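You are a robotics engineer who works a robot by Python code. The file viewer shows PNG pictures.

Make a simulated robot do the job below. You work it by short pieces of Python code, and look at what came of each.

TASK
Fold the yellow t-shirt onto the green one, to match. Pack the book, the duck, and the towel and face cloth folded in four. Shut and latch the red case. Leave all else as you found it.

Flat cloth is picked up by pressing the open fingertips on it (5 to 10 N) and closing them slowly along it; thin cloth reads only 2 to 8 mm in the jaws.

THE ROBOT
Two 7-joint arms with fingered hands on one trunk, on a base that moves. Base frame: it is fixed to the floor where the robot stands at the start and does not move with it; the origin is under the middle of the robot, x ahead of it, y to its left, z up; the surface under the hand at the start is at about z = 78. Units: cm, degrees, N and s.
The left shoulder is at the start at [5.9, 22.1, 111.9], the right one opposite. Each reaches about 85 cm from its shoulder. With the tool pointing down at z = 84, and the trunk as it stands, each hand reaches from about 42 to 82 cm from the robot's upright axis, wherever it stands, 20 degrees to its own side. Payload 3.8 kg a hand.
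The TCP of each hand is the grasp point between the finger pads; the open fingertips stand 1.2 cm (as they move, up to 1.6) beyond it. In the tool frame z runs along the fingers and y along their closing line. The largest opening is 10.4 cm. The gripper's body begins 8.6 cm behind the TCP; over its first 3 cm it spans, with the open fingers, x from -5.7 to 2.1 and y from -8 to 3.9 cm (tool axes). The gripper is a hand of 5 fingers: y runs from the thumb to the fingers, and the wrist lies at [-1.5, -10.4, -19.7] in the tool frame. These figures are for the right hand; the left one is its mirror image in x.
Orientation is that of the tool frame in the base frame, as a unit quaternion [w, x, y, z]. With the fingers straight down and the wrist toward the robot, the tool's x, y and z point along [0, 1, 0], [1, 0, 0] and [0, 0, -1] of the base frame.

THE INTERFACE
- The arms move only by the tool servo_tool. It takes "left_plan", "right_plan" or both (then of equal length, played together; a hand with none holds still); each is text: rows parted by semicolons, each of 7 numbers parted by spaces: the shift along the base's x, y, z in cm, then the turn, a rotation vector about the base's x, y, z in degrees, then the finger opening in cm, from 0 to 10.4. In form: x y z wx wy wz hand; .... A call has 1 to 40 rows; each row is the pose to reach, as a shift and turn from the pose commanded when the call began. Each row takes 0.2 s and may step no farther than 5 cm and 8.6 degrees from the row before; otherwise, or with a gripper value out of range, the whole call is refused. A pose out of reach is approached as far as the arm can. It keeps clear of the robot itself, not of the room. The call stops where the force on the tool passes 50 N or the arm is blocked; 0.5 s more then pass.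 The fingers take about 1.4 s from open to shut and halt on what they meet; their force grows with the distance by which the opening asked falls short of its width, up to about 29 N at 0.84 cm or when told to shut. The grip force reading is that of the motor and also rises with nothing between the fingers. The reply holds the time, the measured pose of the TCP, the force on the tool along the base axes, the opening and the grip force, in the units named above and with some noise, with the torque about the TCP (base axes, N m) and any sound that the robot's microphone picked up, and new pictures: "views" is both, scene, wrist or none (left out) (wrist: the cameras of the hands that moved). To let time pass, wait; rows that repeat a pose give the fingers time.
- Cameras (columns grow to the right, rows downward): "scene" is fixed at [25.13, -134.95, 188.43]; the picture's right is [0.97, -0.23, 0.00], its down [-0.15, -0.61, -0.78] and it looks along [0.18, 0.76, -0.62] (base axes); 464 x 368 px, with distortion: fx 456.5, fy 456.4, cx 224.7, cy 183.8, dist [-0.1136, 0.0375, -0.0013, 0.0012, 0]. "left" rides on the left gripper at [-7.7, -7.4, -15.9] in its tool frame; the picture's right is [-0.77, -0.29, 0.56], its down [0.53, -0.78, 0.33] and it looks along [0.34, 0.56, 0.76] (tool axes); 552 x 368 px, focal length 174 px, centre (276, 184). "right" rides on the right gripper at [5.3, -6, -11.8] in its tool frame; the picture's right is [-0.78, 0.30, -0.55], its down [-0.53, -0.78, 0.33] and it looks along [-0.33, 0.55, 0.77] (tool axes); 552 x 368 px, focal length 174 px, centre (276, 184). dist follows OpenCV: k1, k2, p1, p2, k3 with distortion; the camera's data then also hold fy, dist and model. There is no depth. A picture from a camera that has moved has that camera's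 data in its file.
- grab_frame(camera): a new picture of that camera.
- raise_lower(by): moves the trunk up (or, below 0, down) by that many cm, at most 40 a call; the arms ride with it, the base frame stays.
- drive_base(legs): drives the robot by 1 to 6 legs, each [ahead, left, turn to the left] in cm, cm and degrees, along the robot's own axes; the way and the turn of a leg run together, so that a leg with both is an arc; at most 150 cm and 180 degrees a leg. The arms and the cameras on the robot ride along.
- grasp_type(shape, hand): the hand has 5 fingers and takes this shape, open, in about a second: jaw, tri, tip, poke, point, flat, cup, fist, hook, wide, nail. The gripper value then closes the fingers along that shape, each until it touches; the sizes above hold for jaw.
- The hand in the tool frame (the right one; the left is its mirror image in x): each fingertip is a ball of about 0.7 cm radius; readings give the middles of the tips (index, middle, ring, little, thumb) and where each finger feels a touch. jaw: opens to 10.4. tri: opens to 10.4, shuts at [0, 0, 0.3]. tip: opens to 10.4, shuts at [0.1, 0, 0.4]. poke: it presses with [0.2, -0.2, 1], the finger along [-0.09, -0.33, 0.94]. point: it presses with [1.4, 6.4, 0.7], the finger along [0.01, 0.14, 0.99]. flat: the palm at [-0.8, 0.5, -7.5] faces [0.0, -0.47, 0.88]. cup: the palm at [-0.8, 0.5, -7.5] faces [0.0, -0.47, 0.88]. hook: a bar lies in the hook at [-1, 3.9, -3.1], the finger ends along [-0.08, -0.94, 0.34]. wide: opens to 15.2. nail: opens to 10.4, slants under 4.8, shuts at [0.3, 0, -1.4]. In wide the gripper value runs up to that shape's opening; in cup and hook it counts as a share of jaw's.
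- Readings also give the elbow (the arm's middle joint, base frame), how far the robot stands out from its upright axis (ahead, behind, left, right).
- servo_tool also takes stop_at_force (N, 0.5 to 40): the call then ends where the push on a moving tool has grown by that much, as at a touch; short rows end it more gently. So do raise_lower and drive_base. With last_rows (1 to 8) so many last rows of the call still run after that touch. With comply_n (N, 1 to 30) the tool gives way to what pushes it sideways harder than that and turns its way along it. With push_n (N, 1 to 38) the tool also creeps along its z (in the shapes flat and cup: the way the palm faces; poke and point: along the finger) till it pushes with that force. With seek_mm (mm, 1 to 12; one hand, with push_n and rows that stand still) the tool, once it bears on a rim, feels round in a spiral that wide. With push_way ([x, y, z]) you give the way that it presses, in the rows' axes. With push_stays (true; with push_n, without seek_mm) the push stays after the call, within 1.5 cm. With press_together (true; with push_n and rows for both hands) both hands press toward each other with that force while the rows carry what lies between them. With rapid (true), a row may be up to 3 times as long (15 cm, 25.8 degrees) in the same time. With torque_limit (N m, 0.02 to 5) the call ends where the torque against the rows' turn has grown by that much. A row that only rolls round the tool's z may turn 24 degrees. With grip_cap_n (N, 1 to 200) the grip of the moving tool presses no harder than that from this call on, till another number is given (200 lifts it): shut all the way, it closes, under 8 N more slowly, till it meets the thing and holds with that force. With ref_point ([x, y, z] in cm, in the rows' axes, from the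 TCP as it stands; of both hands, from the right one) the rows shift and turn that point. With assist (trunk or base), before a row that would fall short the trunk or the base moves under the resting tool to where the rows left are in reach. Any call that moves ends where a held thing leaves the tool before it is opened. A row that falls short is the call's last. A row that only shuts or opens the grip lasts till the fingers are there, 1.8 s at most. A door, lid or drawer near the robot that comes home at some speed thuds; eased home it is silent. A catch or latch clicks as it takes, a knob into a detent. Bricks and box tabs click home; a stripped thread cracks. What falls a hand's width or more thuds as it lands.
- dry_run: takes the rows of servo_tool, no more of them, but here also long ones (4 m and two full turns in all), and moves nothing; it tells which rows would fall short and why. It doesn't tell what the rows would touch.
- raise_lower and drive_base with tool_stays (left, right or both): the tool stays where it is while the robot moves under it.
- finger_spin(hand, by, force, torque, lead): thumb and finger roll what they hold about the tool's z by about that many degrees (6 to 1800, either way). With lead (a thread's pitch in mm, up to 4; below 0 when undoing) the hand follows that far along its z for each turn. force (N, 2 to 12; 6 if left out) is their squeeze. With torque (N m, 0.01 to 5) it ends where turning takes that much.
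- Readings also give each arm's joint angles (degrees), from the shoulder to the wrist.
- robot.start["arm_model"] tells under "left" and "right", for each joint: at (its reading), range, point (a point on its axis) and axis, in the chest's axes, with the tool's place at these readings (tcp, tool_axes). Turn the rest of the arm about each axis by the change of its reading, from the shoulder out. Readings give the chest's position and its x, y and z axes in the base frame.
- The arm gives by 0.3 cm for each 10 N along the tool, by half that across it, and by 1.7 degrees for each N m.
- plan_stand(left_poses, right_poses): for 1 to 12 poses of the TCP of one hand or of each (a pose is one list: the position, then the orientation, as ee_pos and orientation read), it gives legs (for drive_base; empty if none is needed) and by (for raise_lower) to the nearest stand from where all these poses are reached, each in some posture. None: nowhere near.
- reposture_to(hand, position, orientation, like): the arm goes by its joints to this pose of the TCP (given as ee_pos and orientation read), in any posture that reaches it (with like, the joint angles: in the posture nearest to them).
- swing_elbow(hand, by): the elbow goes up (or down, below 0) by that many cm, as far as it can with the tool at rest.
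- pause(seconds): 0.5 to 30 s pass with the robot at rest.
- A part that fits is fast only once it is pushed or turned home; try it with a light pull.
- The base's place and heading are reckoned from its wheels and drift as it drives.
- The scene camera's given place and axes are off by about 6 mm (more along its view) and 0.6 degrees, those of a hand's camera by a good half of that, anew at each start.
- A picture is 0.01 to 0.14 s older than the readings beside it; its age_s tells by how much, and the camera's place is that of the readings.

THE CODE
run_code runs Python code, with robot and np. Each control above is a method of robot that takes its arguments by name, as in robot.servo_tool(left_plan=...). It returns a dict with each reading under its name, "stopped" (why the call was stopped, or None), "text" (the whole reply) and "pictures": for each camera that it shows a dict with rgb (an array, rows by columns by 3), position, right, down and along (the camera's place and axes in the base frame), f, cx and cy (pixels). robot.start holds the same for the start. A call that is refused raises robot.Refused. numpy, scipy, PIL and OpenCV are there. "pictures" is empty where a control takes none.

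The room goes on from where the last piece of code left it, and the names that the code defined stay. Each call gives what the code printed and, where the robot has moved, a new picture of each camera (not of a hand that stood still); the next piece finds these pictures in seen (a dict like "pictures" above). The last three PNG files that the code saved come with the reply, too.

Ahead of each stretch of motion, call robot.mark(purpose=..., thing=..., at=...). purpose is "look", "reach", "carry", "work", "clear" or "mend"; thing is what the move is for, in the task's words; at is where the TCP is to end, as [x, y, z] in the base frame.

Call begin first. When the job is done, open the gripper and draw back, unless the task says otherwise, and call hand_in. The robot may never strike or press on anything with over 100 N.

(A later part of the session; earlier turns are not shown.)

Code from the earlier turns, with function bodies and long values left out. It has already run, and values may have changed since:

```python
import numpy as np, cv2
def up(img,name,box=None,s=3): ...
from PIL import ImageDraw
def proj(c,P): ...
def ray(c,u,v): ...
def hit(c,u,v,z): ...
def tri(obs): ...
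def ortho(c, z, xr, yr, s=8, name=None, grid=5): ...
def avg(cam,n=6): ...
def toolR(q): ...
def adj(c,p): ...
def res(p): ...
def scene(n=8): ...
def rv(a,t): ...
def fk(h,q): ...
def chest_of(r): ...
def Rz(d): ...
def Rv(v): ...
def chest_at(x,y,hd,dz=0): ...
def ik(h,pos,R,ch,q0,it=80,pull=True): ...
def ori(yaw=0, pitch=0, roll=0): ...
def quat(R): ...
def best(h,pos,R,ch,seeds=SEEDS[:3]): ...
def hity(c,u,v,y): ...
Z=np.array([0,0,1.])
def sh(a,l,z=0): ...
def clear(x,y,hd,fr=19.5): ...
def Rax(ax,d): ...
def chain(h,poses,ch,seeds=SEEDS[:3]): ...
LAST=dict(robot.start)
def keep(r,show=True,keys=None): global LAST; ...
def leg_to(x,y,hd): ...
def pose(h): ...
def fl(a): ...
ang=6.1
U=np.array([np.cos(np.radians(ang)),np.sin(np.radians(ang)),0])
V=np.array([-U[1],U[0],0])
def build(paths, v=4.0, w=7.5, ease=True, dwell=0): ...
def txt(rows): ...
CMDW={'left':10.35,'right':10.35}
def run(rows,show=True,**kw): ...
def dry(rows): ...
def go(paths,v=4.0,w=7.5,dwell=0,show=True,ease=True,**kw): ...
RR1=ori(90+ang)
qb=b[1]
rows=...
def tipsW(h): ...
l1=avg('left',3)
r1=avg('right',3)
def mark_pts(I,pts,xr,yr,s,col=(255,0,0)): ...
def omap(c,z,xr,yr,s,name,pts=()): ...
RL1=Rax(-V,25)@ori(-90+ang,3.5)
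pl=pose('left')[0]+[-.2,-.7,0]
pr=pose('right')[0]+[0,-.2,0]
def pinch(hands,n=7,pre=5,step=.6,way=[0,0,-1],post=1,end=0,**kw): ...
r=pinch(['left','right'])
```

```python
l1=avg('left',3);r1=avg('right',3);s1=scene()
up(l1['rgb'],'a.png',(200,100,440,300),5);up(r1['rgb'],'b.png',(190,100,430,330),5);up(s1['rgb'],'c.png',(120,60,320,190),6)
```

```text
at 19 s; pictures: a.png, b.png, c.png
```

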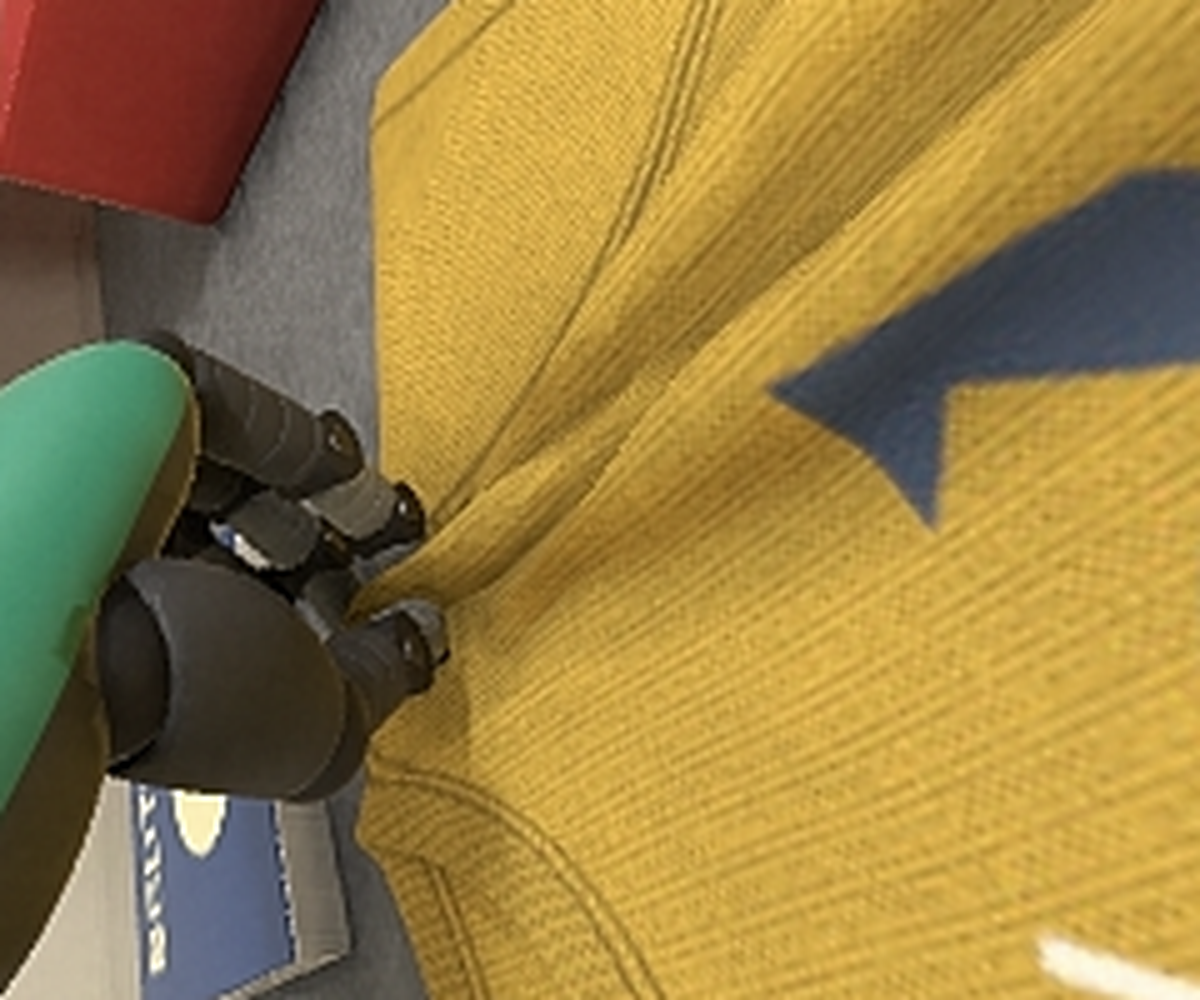

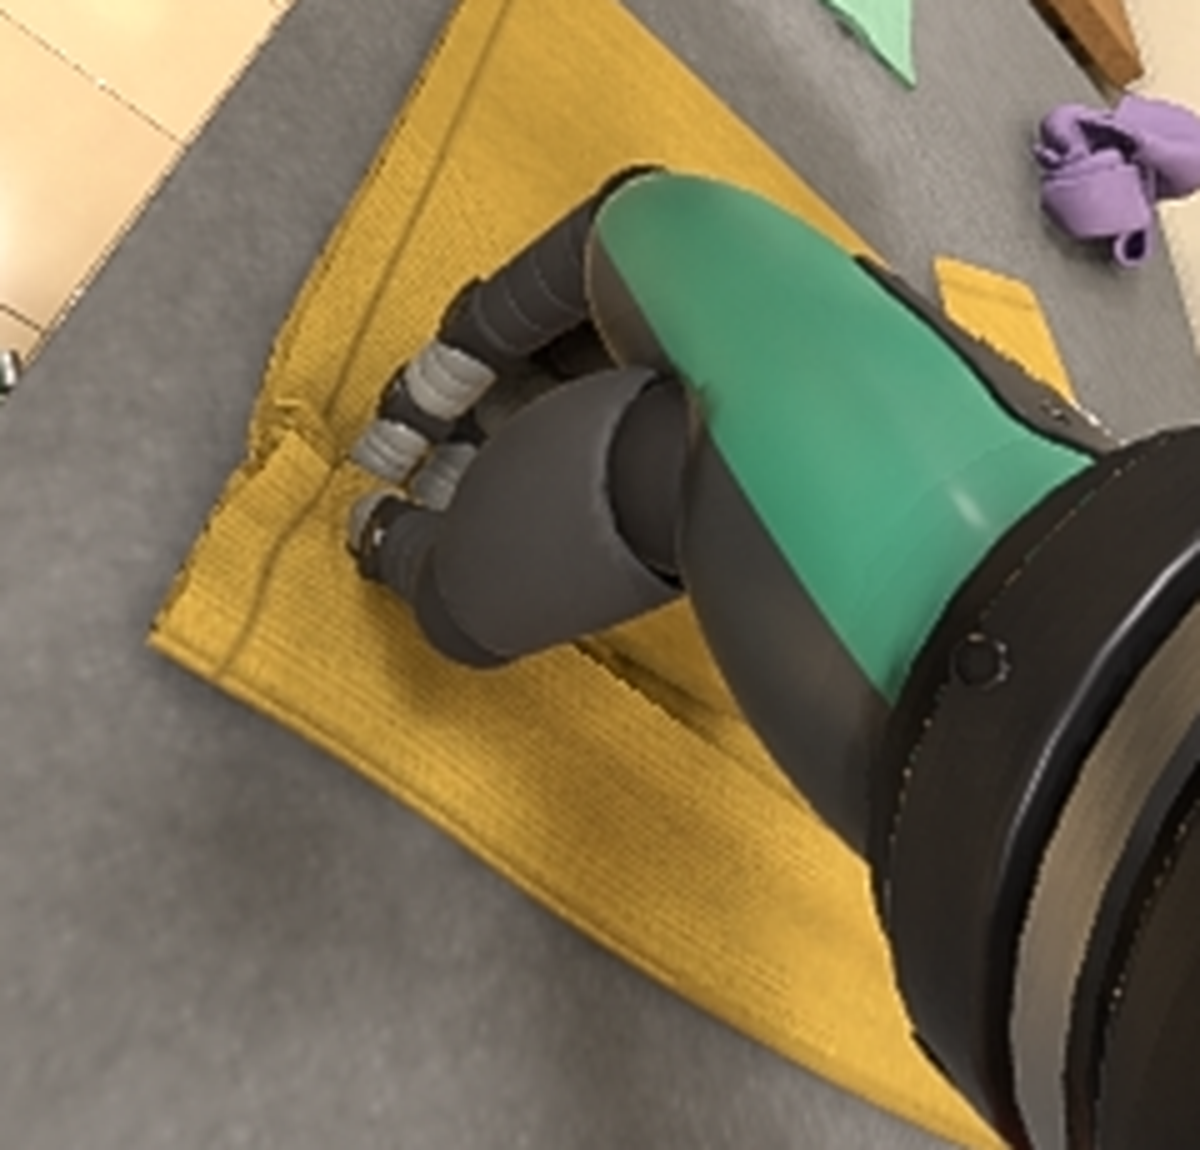

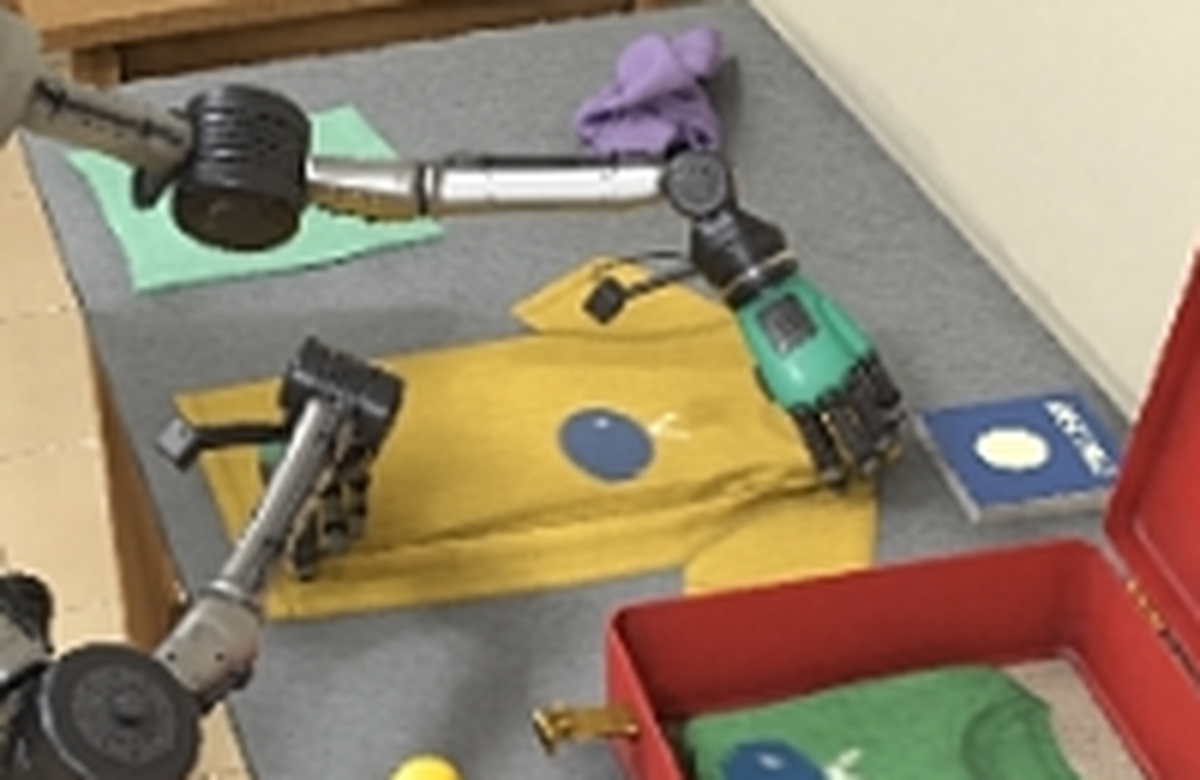

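```python
PL0=pose('left')[0].copy();PR0=pose('right')[0].copy();PL0[2]=PR0[2]=78.0
def both(l,z,roll=25,pl=3.5,pr=0,sp=0,a=0):
    return (PL0+l*V+z*Z+(a+sp/2)*U,Rax(-V,roll)@ori(-90+ang,pl),0),(PR0+l*V+z*Z+(a-sp/2)*U,ori(90+ang,pr),0)
def bp(lst): 
    w=[both(*a) if not isinstance(a,dict) else both(**a) for a in lst];return {'left':[x[0] for x in w],'right':[x[1] for x in w]}
dry(build(bp([(0,12),(0,43,38),(10,37,35),(26,21,28),(6,2,25)])))
robot.mark(purpose='work',thing='yellow t-shirt',at=fl(PL0+43*Z))
r=go(bp([(0,14)]),v=2.5)
```

```text
dry 33 rows: every row is in reach
left fingertips at the last pose, as now bent (base frame): [[77.5, 28.5, 78.6], [79.3, 28.9, 79.5], [80.5, 29.4, 80.4], [81.5, 29.4, 82.2], [77.8, 29.9, 79.0]]
right fingertips at the last pose, as now bent (base frame): [[37.7, 27.1, 79.2], [39.4, 27.3, 79.2], [41.1, 27.1, 79.5], [42.5, 27.4, 80.7], [38.4, 25.5, 79.5]]
t 21.4 stopped: None base [4.22, 21.47, -9.2] chest [6.2, 21.06, 112.55]
  left [78.69, 23.63, 91.22] F [0.0, 1.8, -0.6] w 0.0 g 13.2 q [72.3, 16.2, -28.2, 54.3, 60.7, -71.1, -71.4]
  right [39.14, 19.83, 91.53] F [-0.3, 1.0, -0.2] w 0.76 g 28.9 q [69.2, 30.3, -60.4, 118.4, 87.9, -80.0, -25.8]
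  > left joints allow a turn about the tool's z of: [20.0, -140.0]
  > right joints allow a turn about the tool's z of: [170.0, -160.0]
at 21 s; pictures: scene, right, left
```

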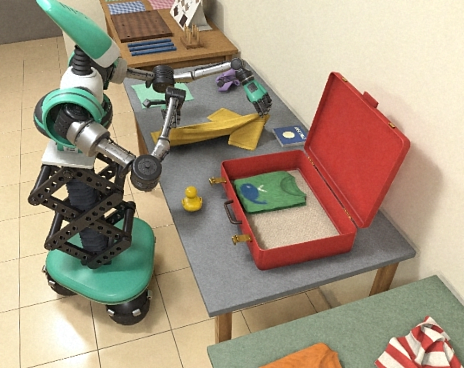

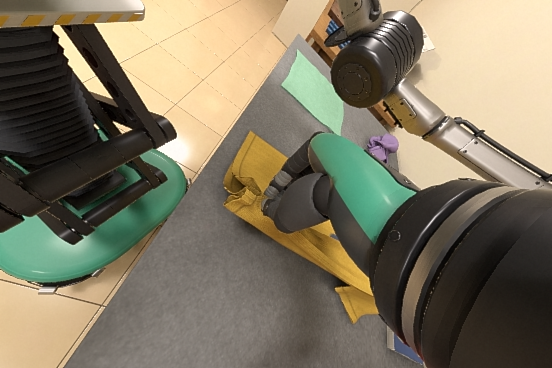

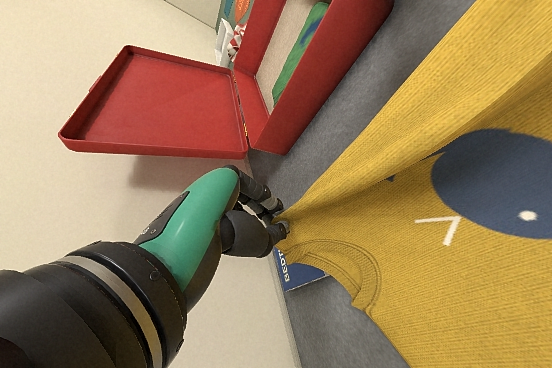

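```python
l1=avg('left',3);r1=avg('right',3);s1=scene()
up(l1['rgb'],'a.png',(200,100,440,330),5);up(r1['rgb'],'b.png',(190,100,430,330),5);up(s1['rgb'],'c.png',(120,60,320,190),6)
print(LAST['left_fingertips'],LAST['right_fingertips'])
```

```text
[[-0.59, 0.93, 0.44], [1.14, 0.73, 0.46], [2.7, 0.13, 0.03], [4.27, 0.39, -1.29], [-0.15, -0.47, 0.21]] [[0.16, 1.25, 0.26], [-1.06, 1.36, 0.42], [-2.78, 0.78, 0.19], [-4.21, 0.98, -1.19], [-0.1, -0.25, -0.01]]
at 21 s; pictures: a.png, b.png, c.png
```

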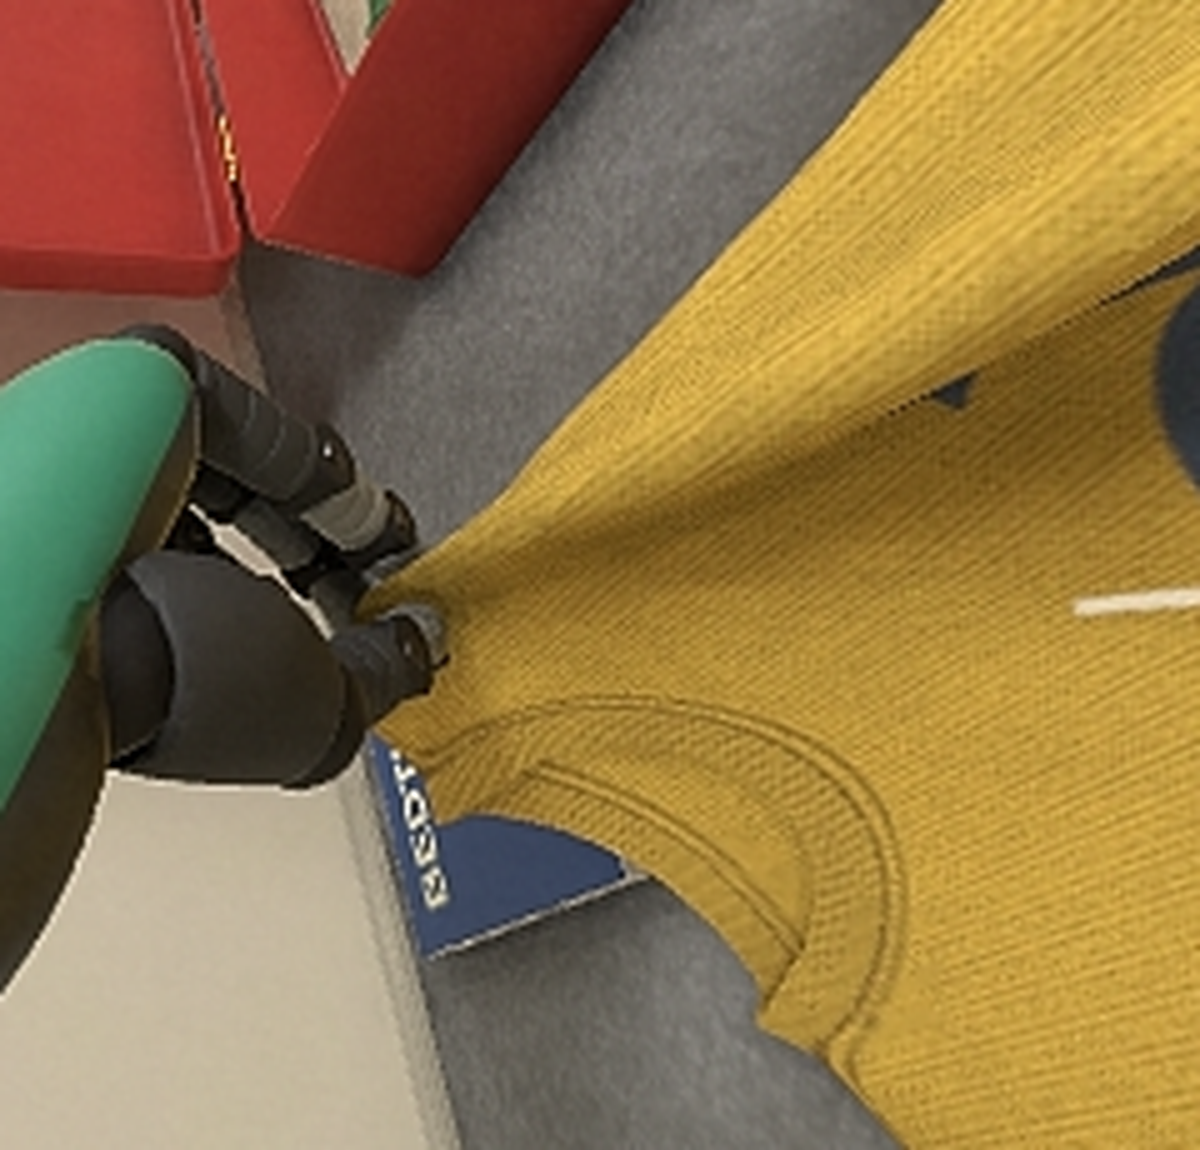

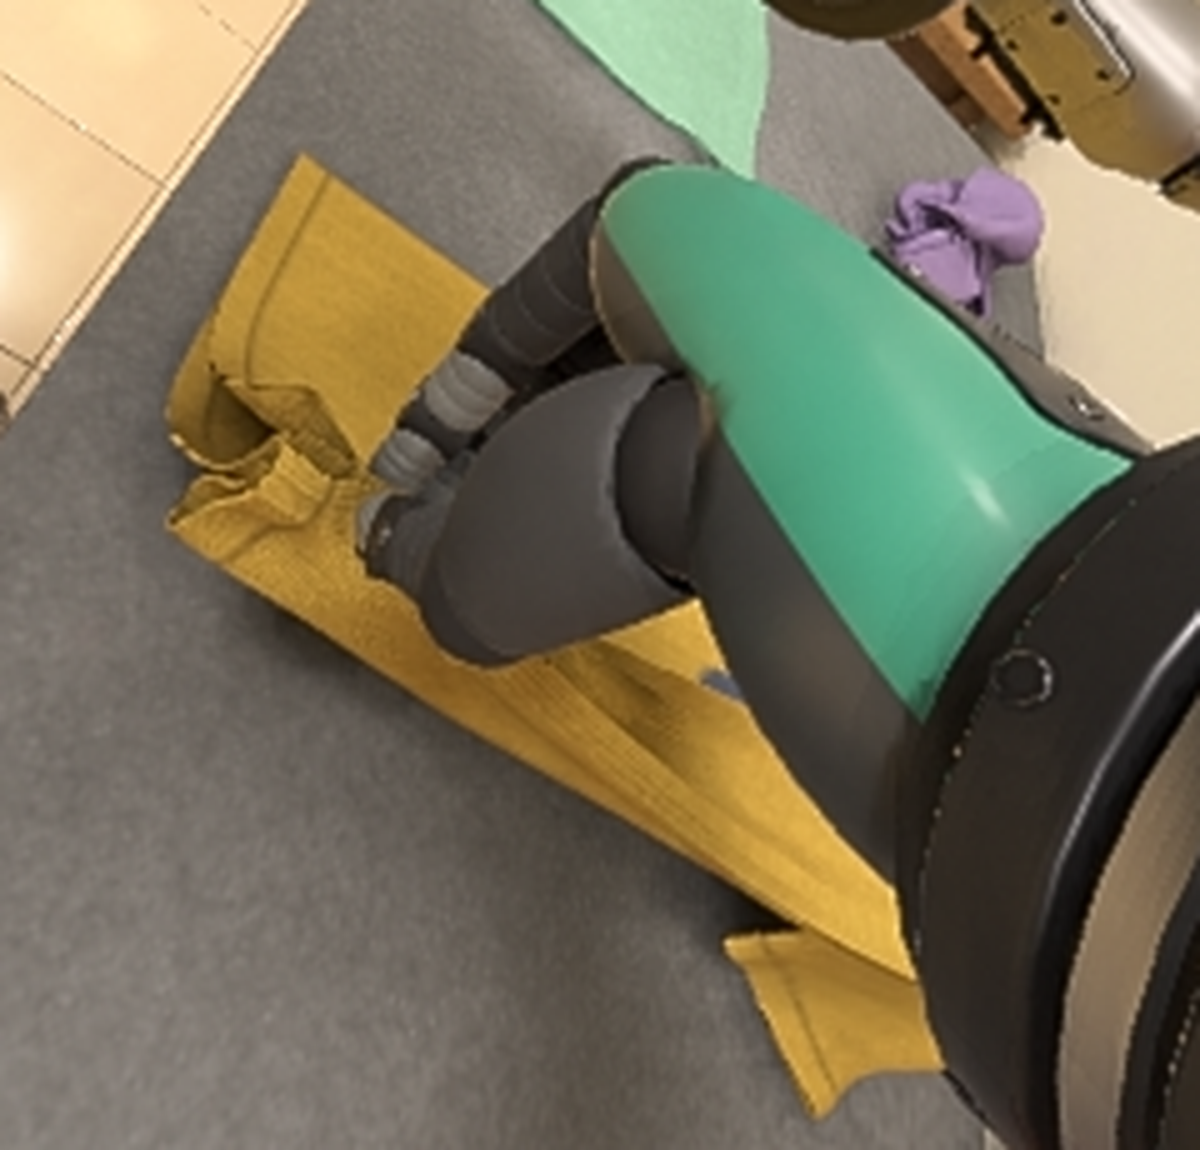

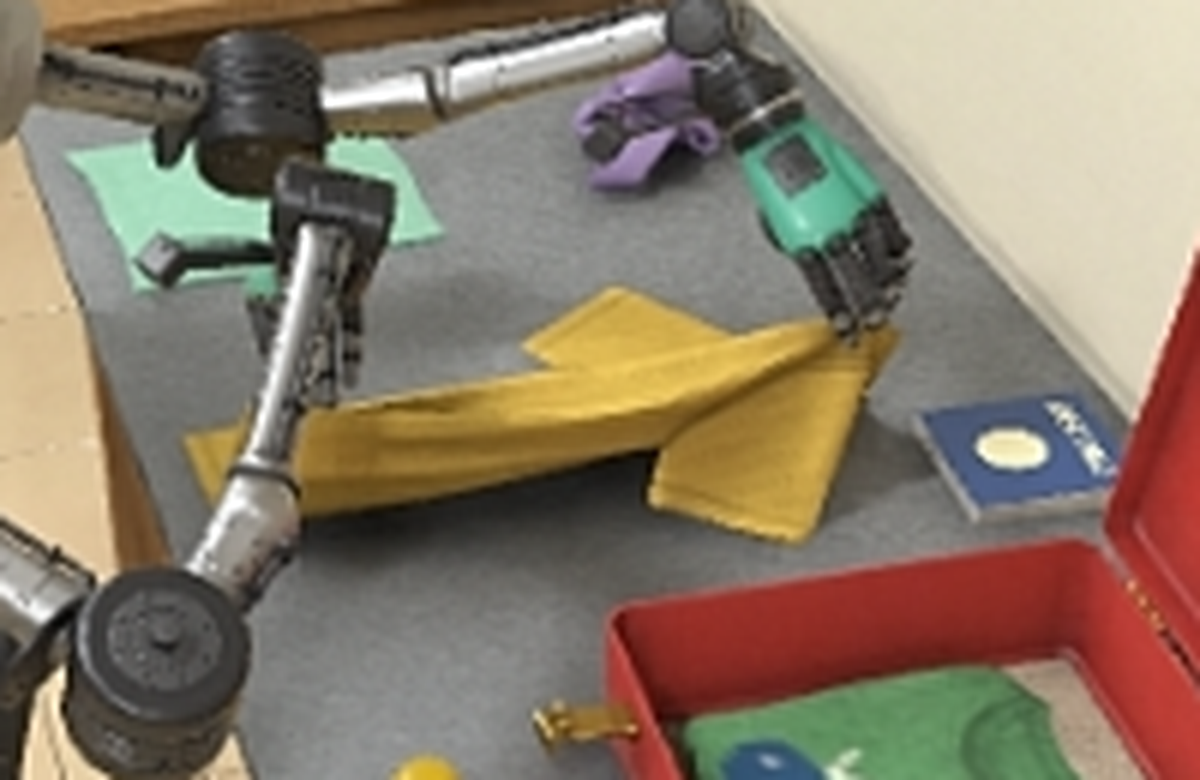

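```python
robot.mark(purpose='work',thing='yellow t-shirt',at=fl(PL0+40*Z))
r=go(bp([(0,40,35)]),v=2.8)
s1=scene();up(s1['rgb'],'c.png',(110,20,330,190),5.5)
```

```text
t 24.1 stopped: None base [4.22, 21.47, -9.2] chest [6.19, 21.06, 112.57]
  left [78.78, 23.36, 118.01] F [-0.3, 1.7, -1.2] w 0.0 g 13.2 q [100.9, 12.2, -27.1, 45.7, 58.5, -83.1, -67.9]
  right [39.08, 19.97, 117.99] F [-0.1, 0.4, -0.2] w 0.76 g 29.0 q [100.2, 15.6, -44.2, 98.2, 110.6, -99.6, -13.4]
  > left joints allow a turn about the tool's z of: [10.0, -150.0]
  > right joints allow a turn about the tool's z of: [190.0, -70.0]
at 24 s; pictures: scene, right, left, c.png
```

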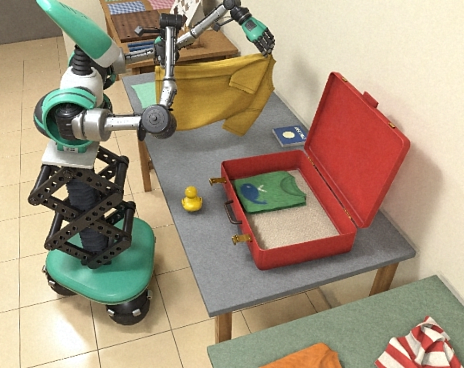

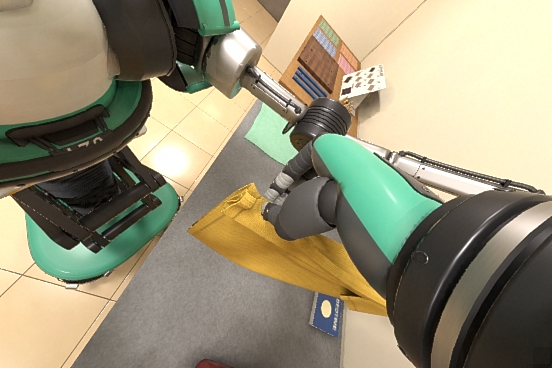

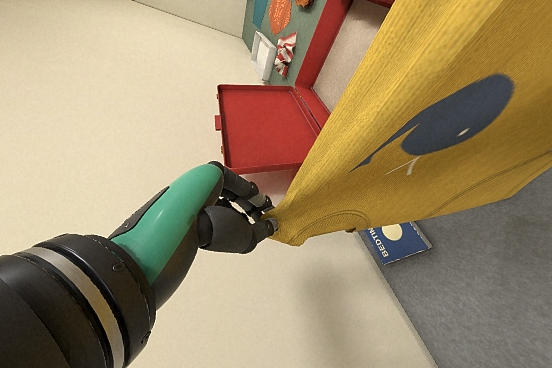

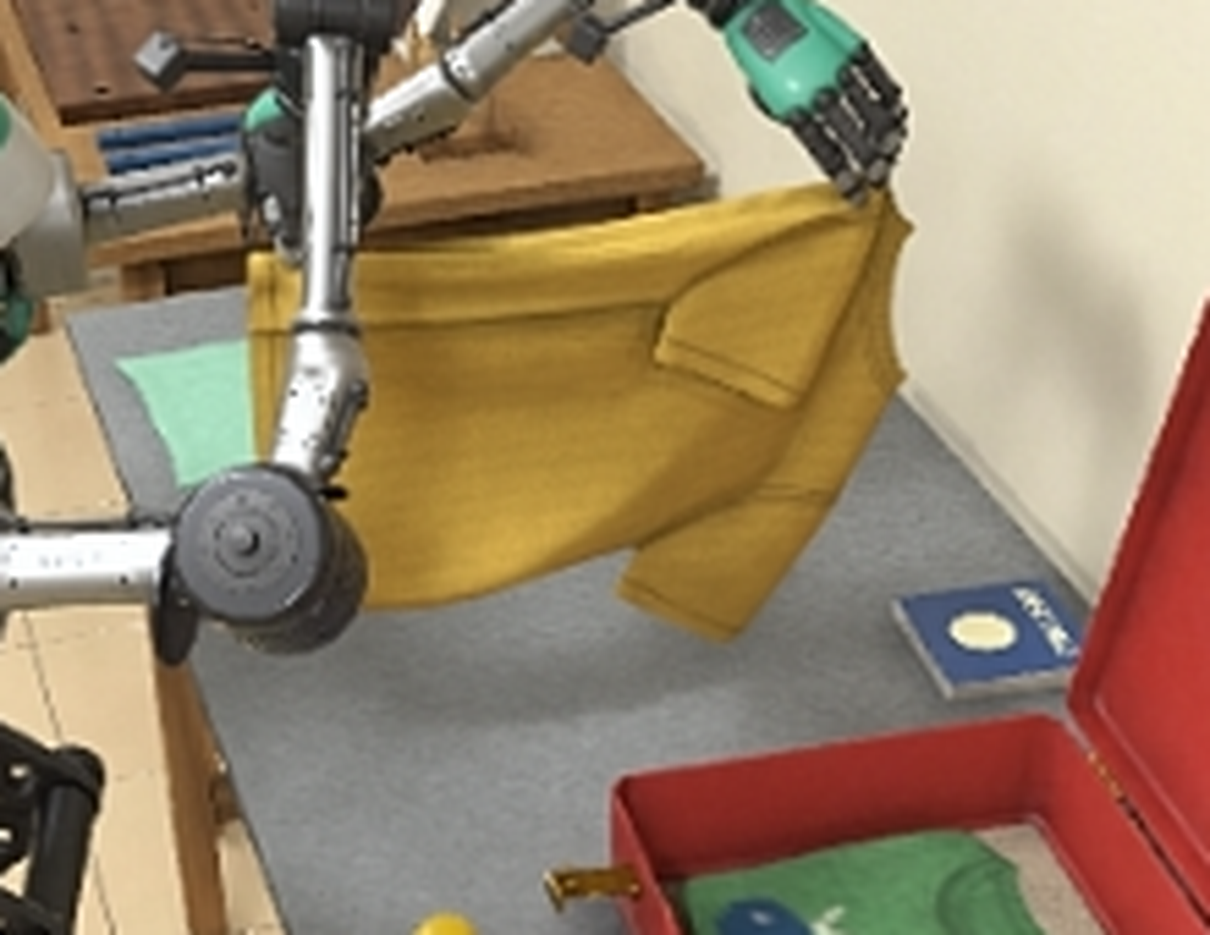

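```python
print(hity(s1,735/5.5+110-.5,640/5.5+20-.5,22.7),hity(s1,400/5.5+110-.5,608/5.5+20-.5,21))
rows=build(bp([dict(l=6,z=35,roll=33,sp=.4),dict(l=26,z=19.5,roll=25,sp=.7)]),v=2.3);dry(rows)
robot.mark(purpose='work',thing='yellow t-shirt',at=fl(PL0+26*V+19.5*Z))
r=run(rows)
s1=scene();up(s1['rgb'],'c.png',(110,20,330,190),5.5);ortho(s1,78.1,(25,100),(0,70),14,'o1.png')
```

```text
[71.39064554 22.7        81.21290895] [45.21012626 21.         88.85920875]
dry 16 rows: every row is in reach
left fingertips at the last pose, as now bent (base frame): [[76.1, 48.2, 96.9], [77.6, 48.7, 97.7], [78.8, 49.5, 98.7], [79.7, 49.3, 100.5], [76.2, 49.8, 97.3]]
right fingertips at the last pose, as now bent (base frame): [[35.7, 47.1, 97.2], [36.9, 47.2, 97.1], [38.6, 46.9, 97.4], [40.0, 47.1, 98.7], [36.1, 45.6, 97.5]]
t 29.8 stopped: None base [4.22, 21.47, -9.2] chest [6.18, 21.07, 112.69]
  left [76.39, 49.31, 97.53] F [-0.2, 1.8, -0.4] w 0.0 g 12.9 q [72.4, 41.9, -19.7, 55.4, 78.7, -86.3, -87.8]
  right [35.94, 45.76, 97.42] F [-0.1, 0.7, -0.1] w 0.76 g 29.3 q [106.0, -11.8, -86.1, 86.8, 100.5, -56.3, -8.0]
  > left joints allow a turn about the tool's z of: [0.0, -120.0]
  > right joints allow a turn about the tool's z of: [70.0, -20.0]
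at 30 s; pictures: scene, right, left, c.png, o1.png
```

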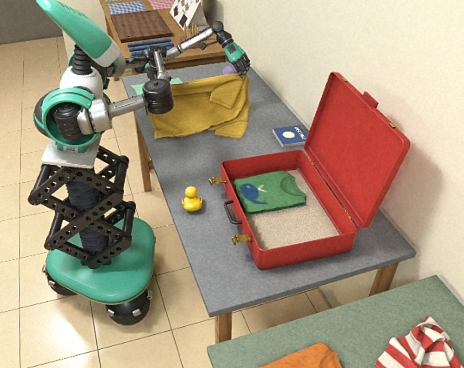

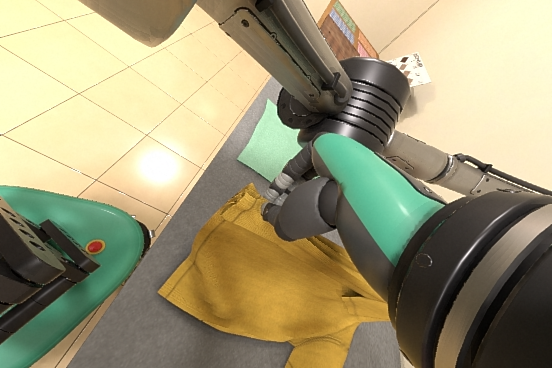

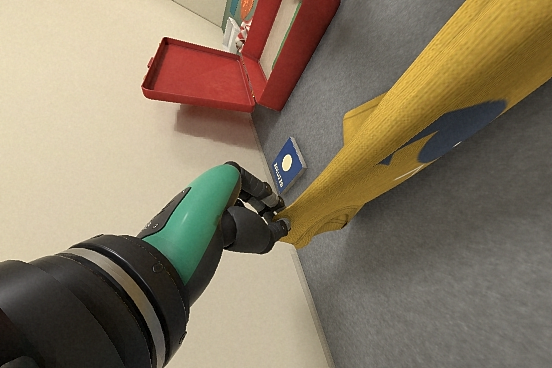

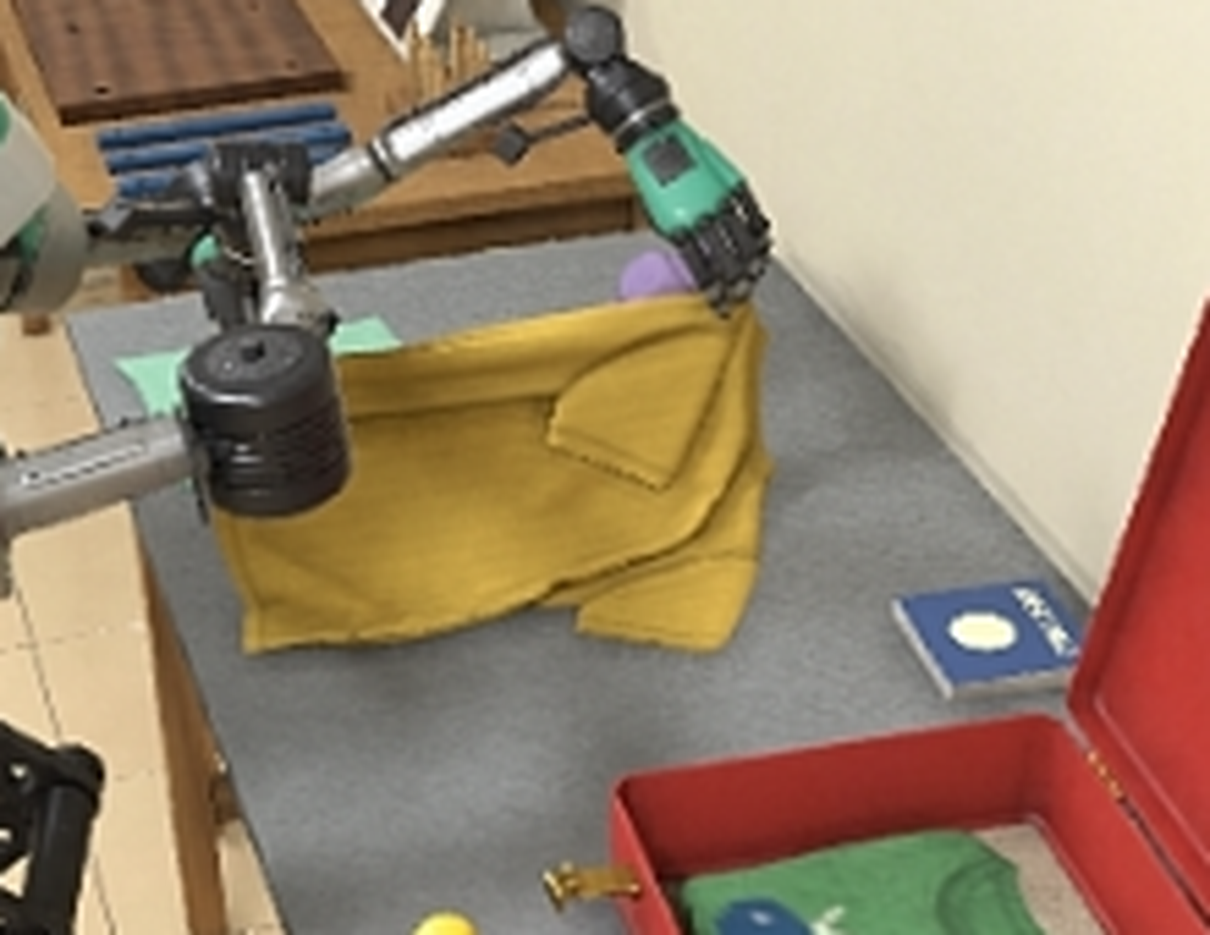

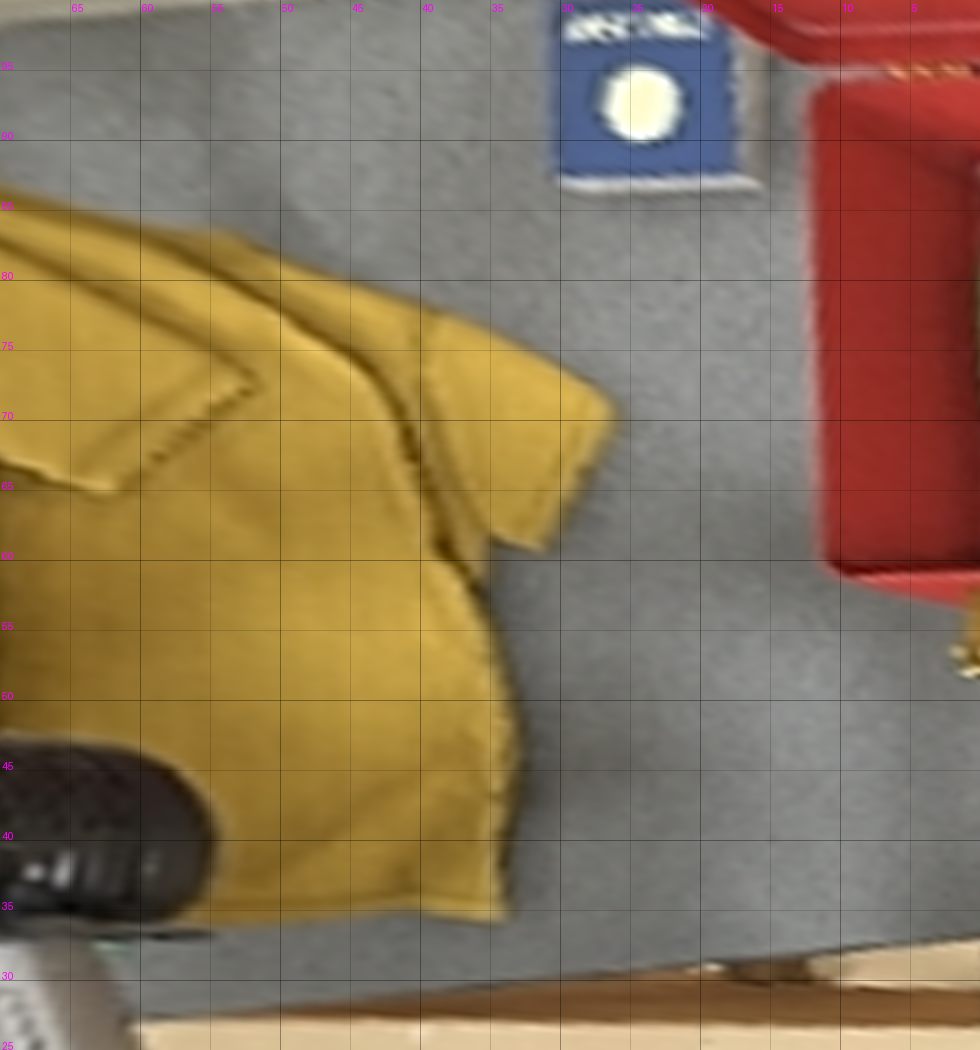

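```python
l1=avg('left',3);r1=avg('right',3)
up(r1['rgb'],'b.png',(130,150,430,368),4.5);ortho(r1,78.1,(25,85),(15,65),18,'o2.png');ortho(l1,78.1,(50,100),(15,65),18,'o3.png')
```

```text
at 30 s; pictures: b.png, o2.png, o3.png
```

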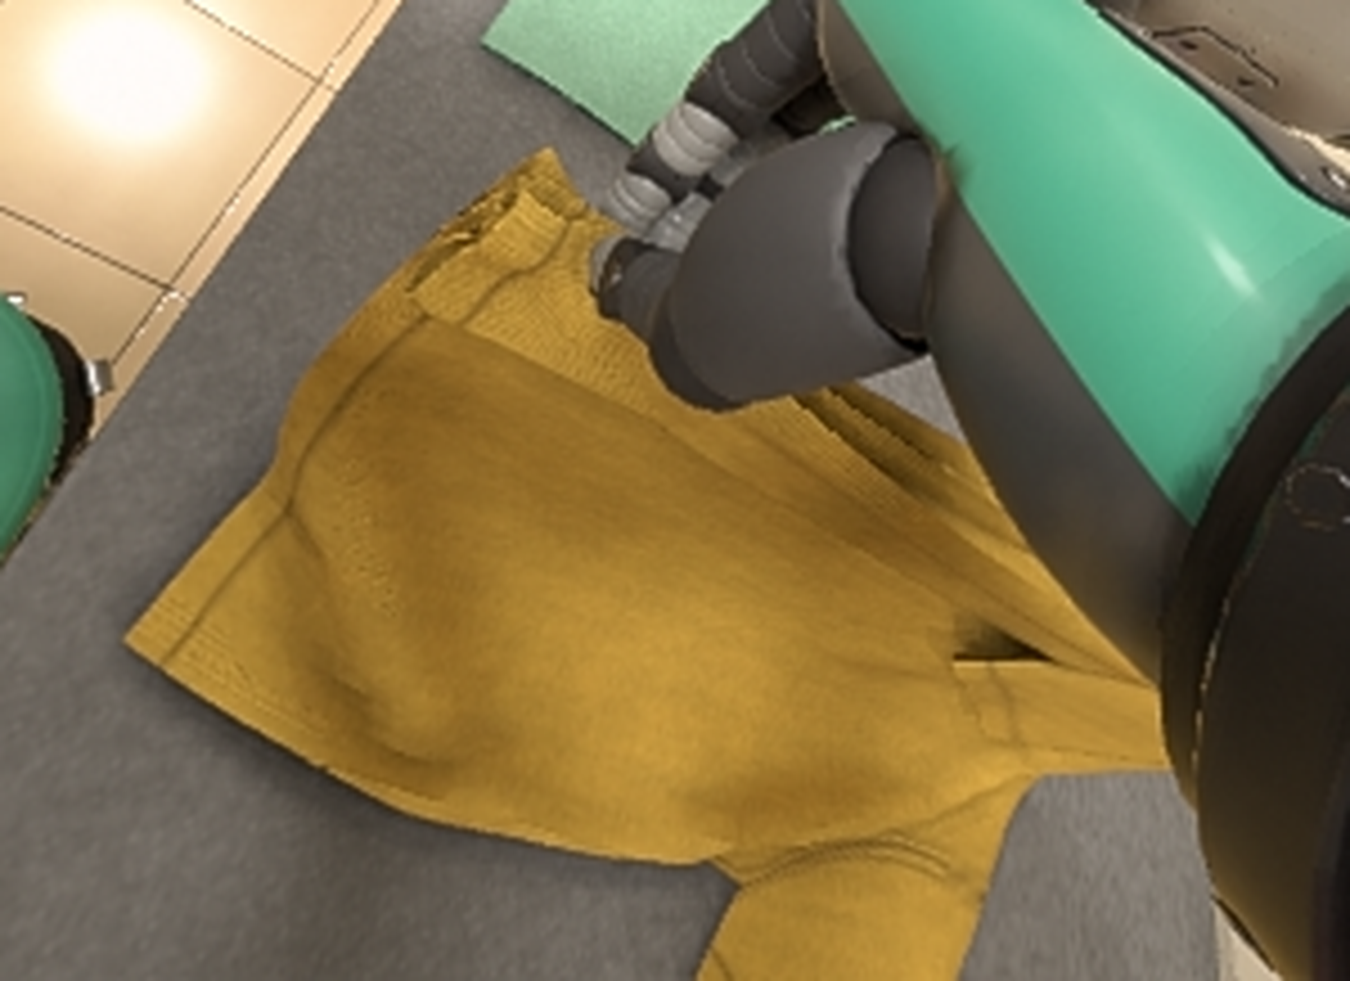

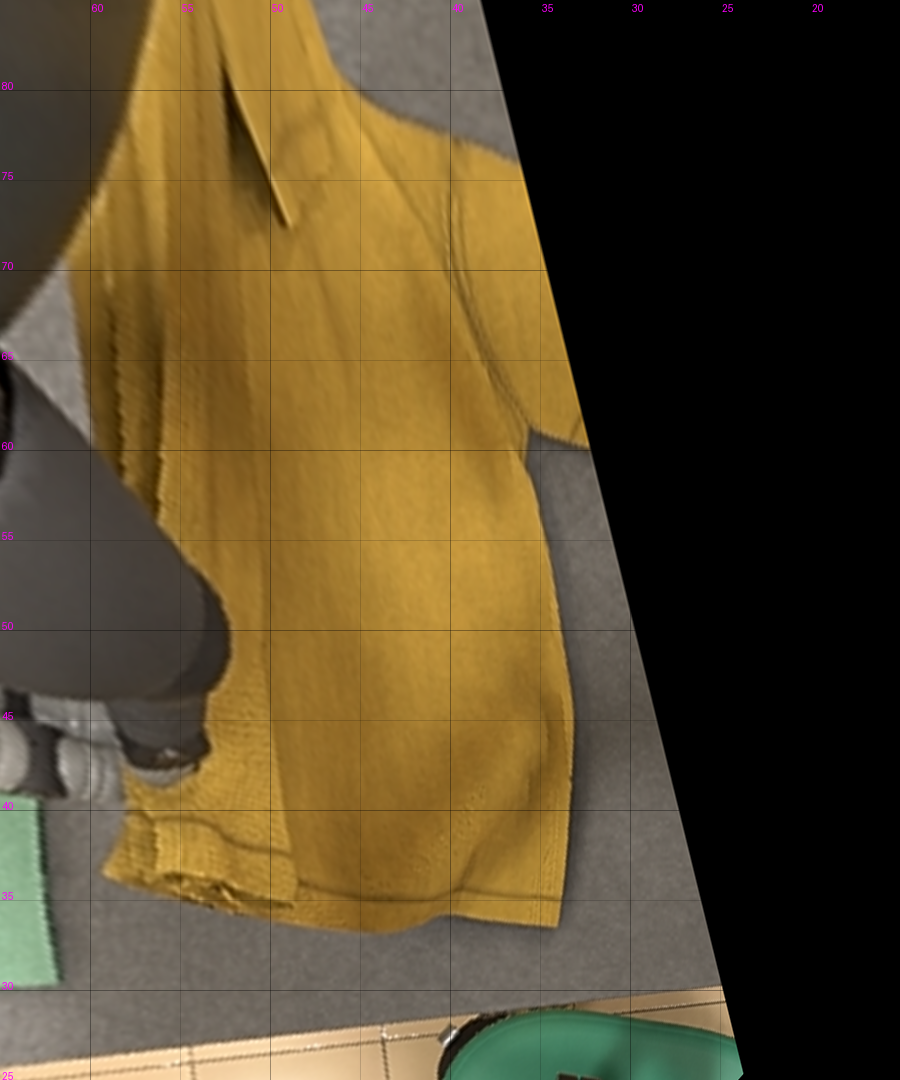

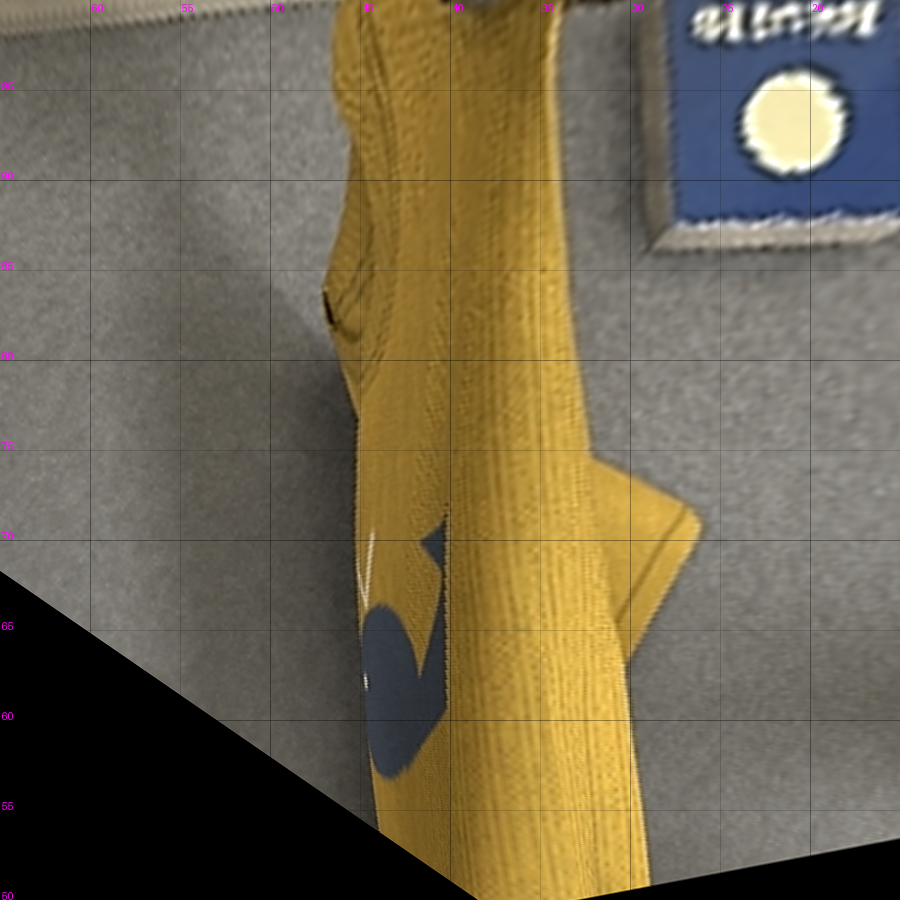

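```python
def lr(lL,lR,z,pl,pr,roll=25,sp=.7):
    L=PL0+(lL-PL0@V)*V+z*Z+sp/2*U;Rr=PR0+(lR-PR0@V)*V+z*Z-sp/2*U
    return (L,Rax(-V,roll)@ori(-90+ang,pl),0),(Rr,ori(90+ang,pr),0)
w=[lr(37.3,38.6,16.8,0,3),lr(32.4,34,14.4,-8,9),lr(25.8,27.5,9.2,-18,18),lr(19.3,21,2.6,-28,28)]
rows=build({'left':[a[0] for a in w],'right':[a[1] for a in w]},v=1.8);dry(rows)
robot.mark(purpose='work',thing='yellow t-shirt',at=fl(w[-1][0][0]))
r=run(rows)
s1=scene();up(s1['rgb'],'c.png',(120,60,320,190),6);l1=avg('left',3);r1=avg('right',3)
ortho(r1,78.8,(25,85),(5,55),16,'o2.png');ortho(l1,78.8,(40,95),(5,55),16,'o3.png')
```

```text
dry 17 rows: every row is in reach
left fingertips at the last pose, as now bent (base frame): [[78.5, 27.2, 79.5], [80.0, 27.5, 80.5], [81.1, 28.0, 81.7], [82.2, 27.3, 83.2], [78.4, 28.3, 80.6]]
right fingertips at the last pose, as now bent (base frame): [[38.0, 26.5, 81.0], [39.1, 26.7, 80.9], [40.9, 26.3, 81.0], [42.3, 25.9, 82.2], [38.3, 25.1, 80.6]]
t 33.9 stopped: None base [4.22, 21.47, -9.2] chest [6.23, 21.06, 112.52]
  left [78.61, 27.85, 80.67] F [-0.4, 1.6, 0.0] w 0.0 g 13.2 q [74.7, 11.3, -47.3, 43.1, 39.1, -68.7, -54.7]
  right [38.2, 25.19, 80.68] F [-0.3, 0.6, -0.2] w 0.71 g 28.5 q [65.5, 38.8, -84.2, 110.0, 114.6, -37.6, -64.5]
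  > left joints allow a turn about the tool's z of: [10.0, -110.0]
  > right joints allow a turn about the tool's z of: [20.0, -150.0]
at 34 s; pictures: scene, right, left, c.png, o2.png, o3.png
```

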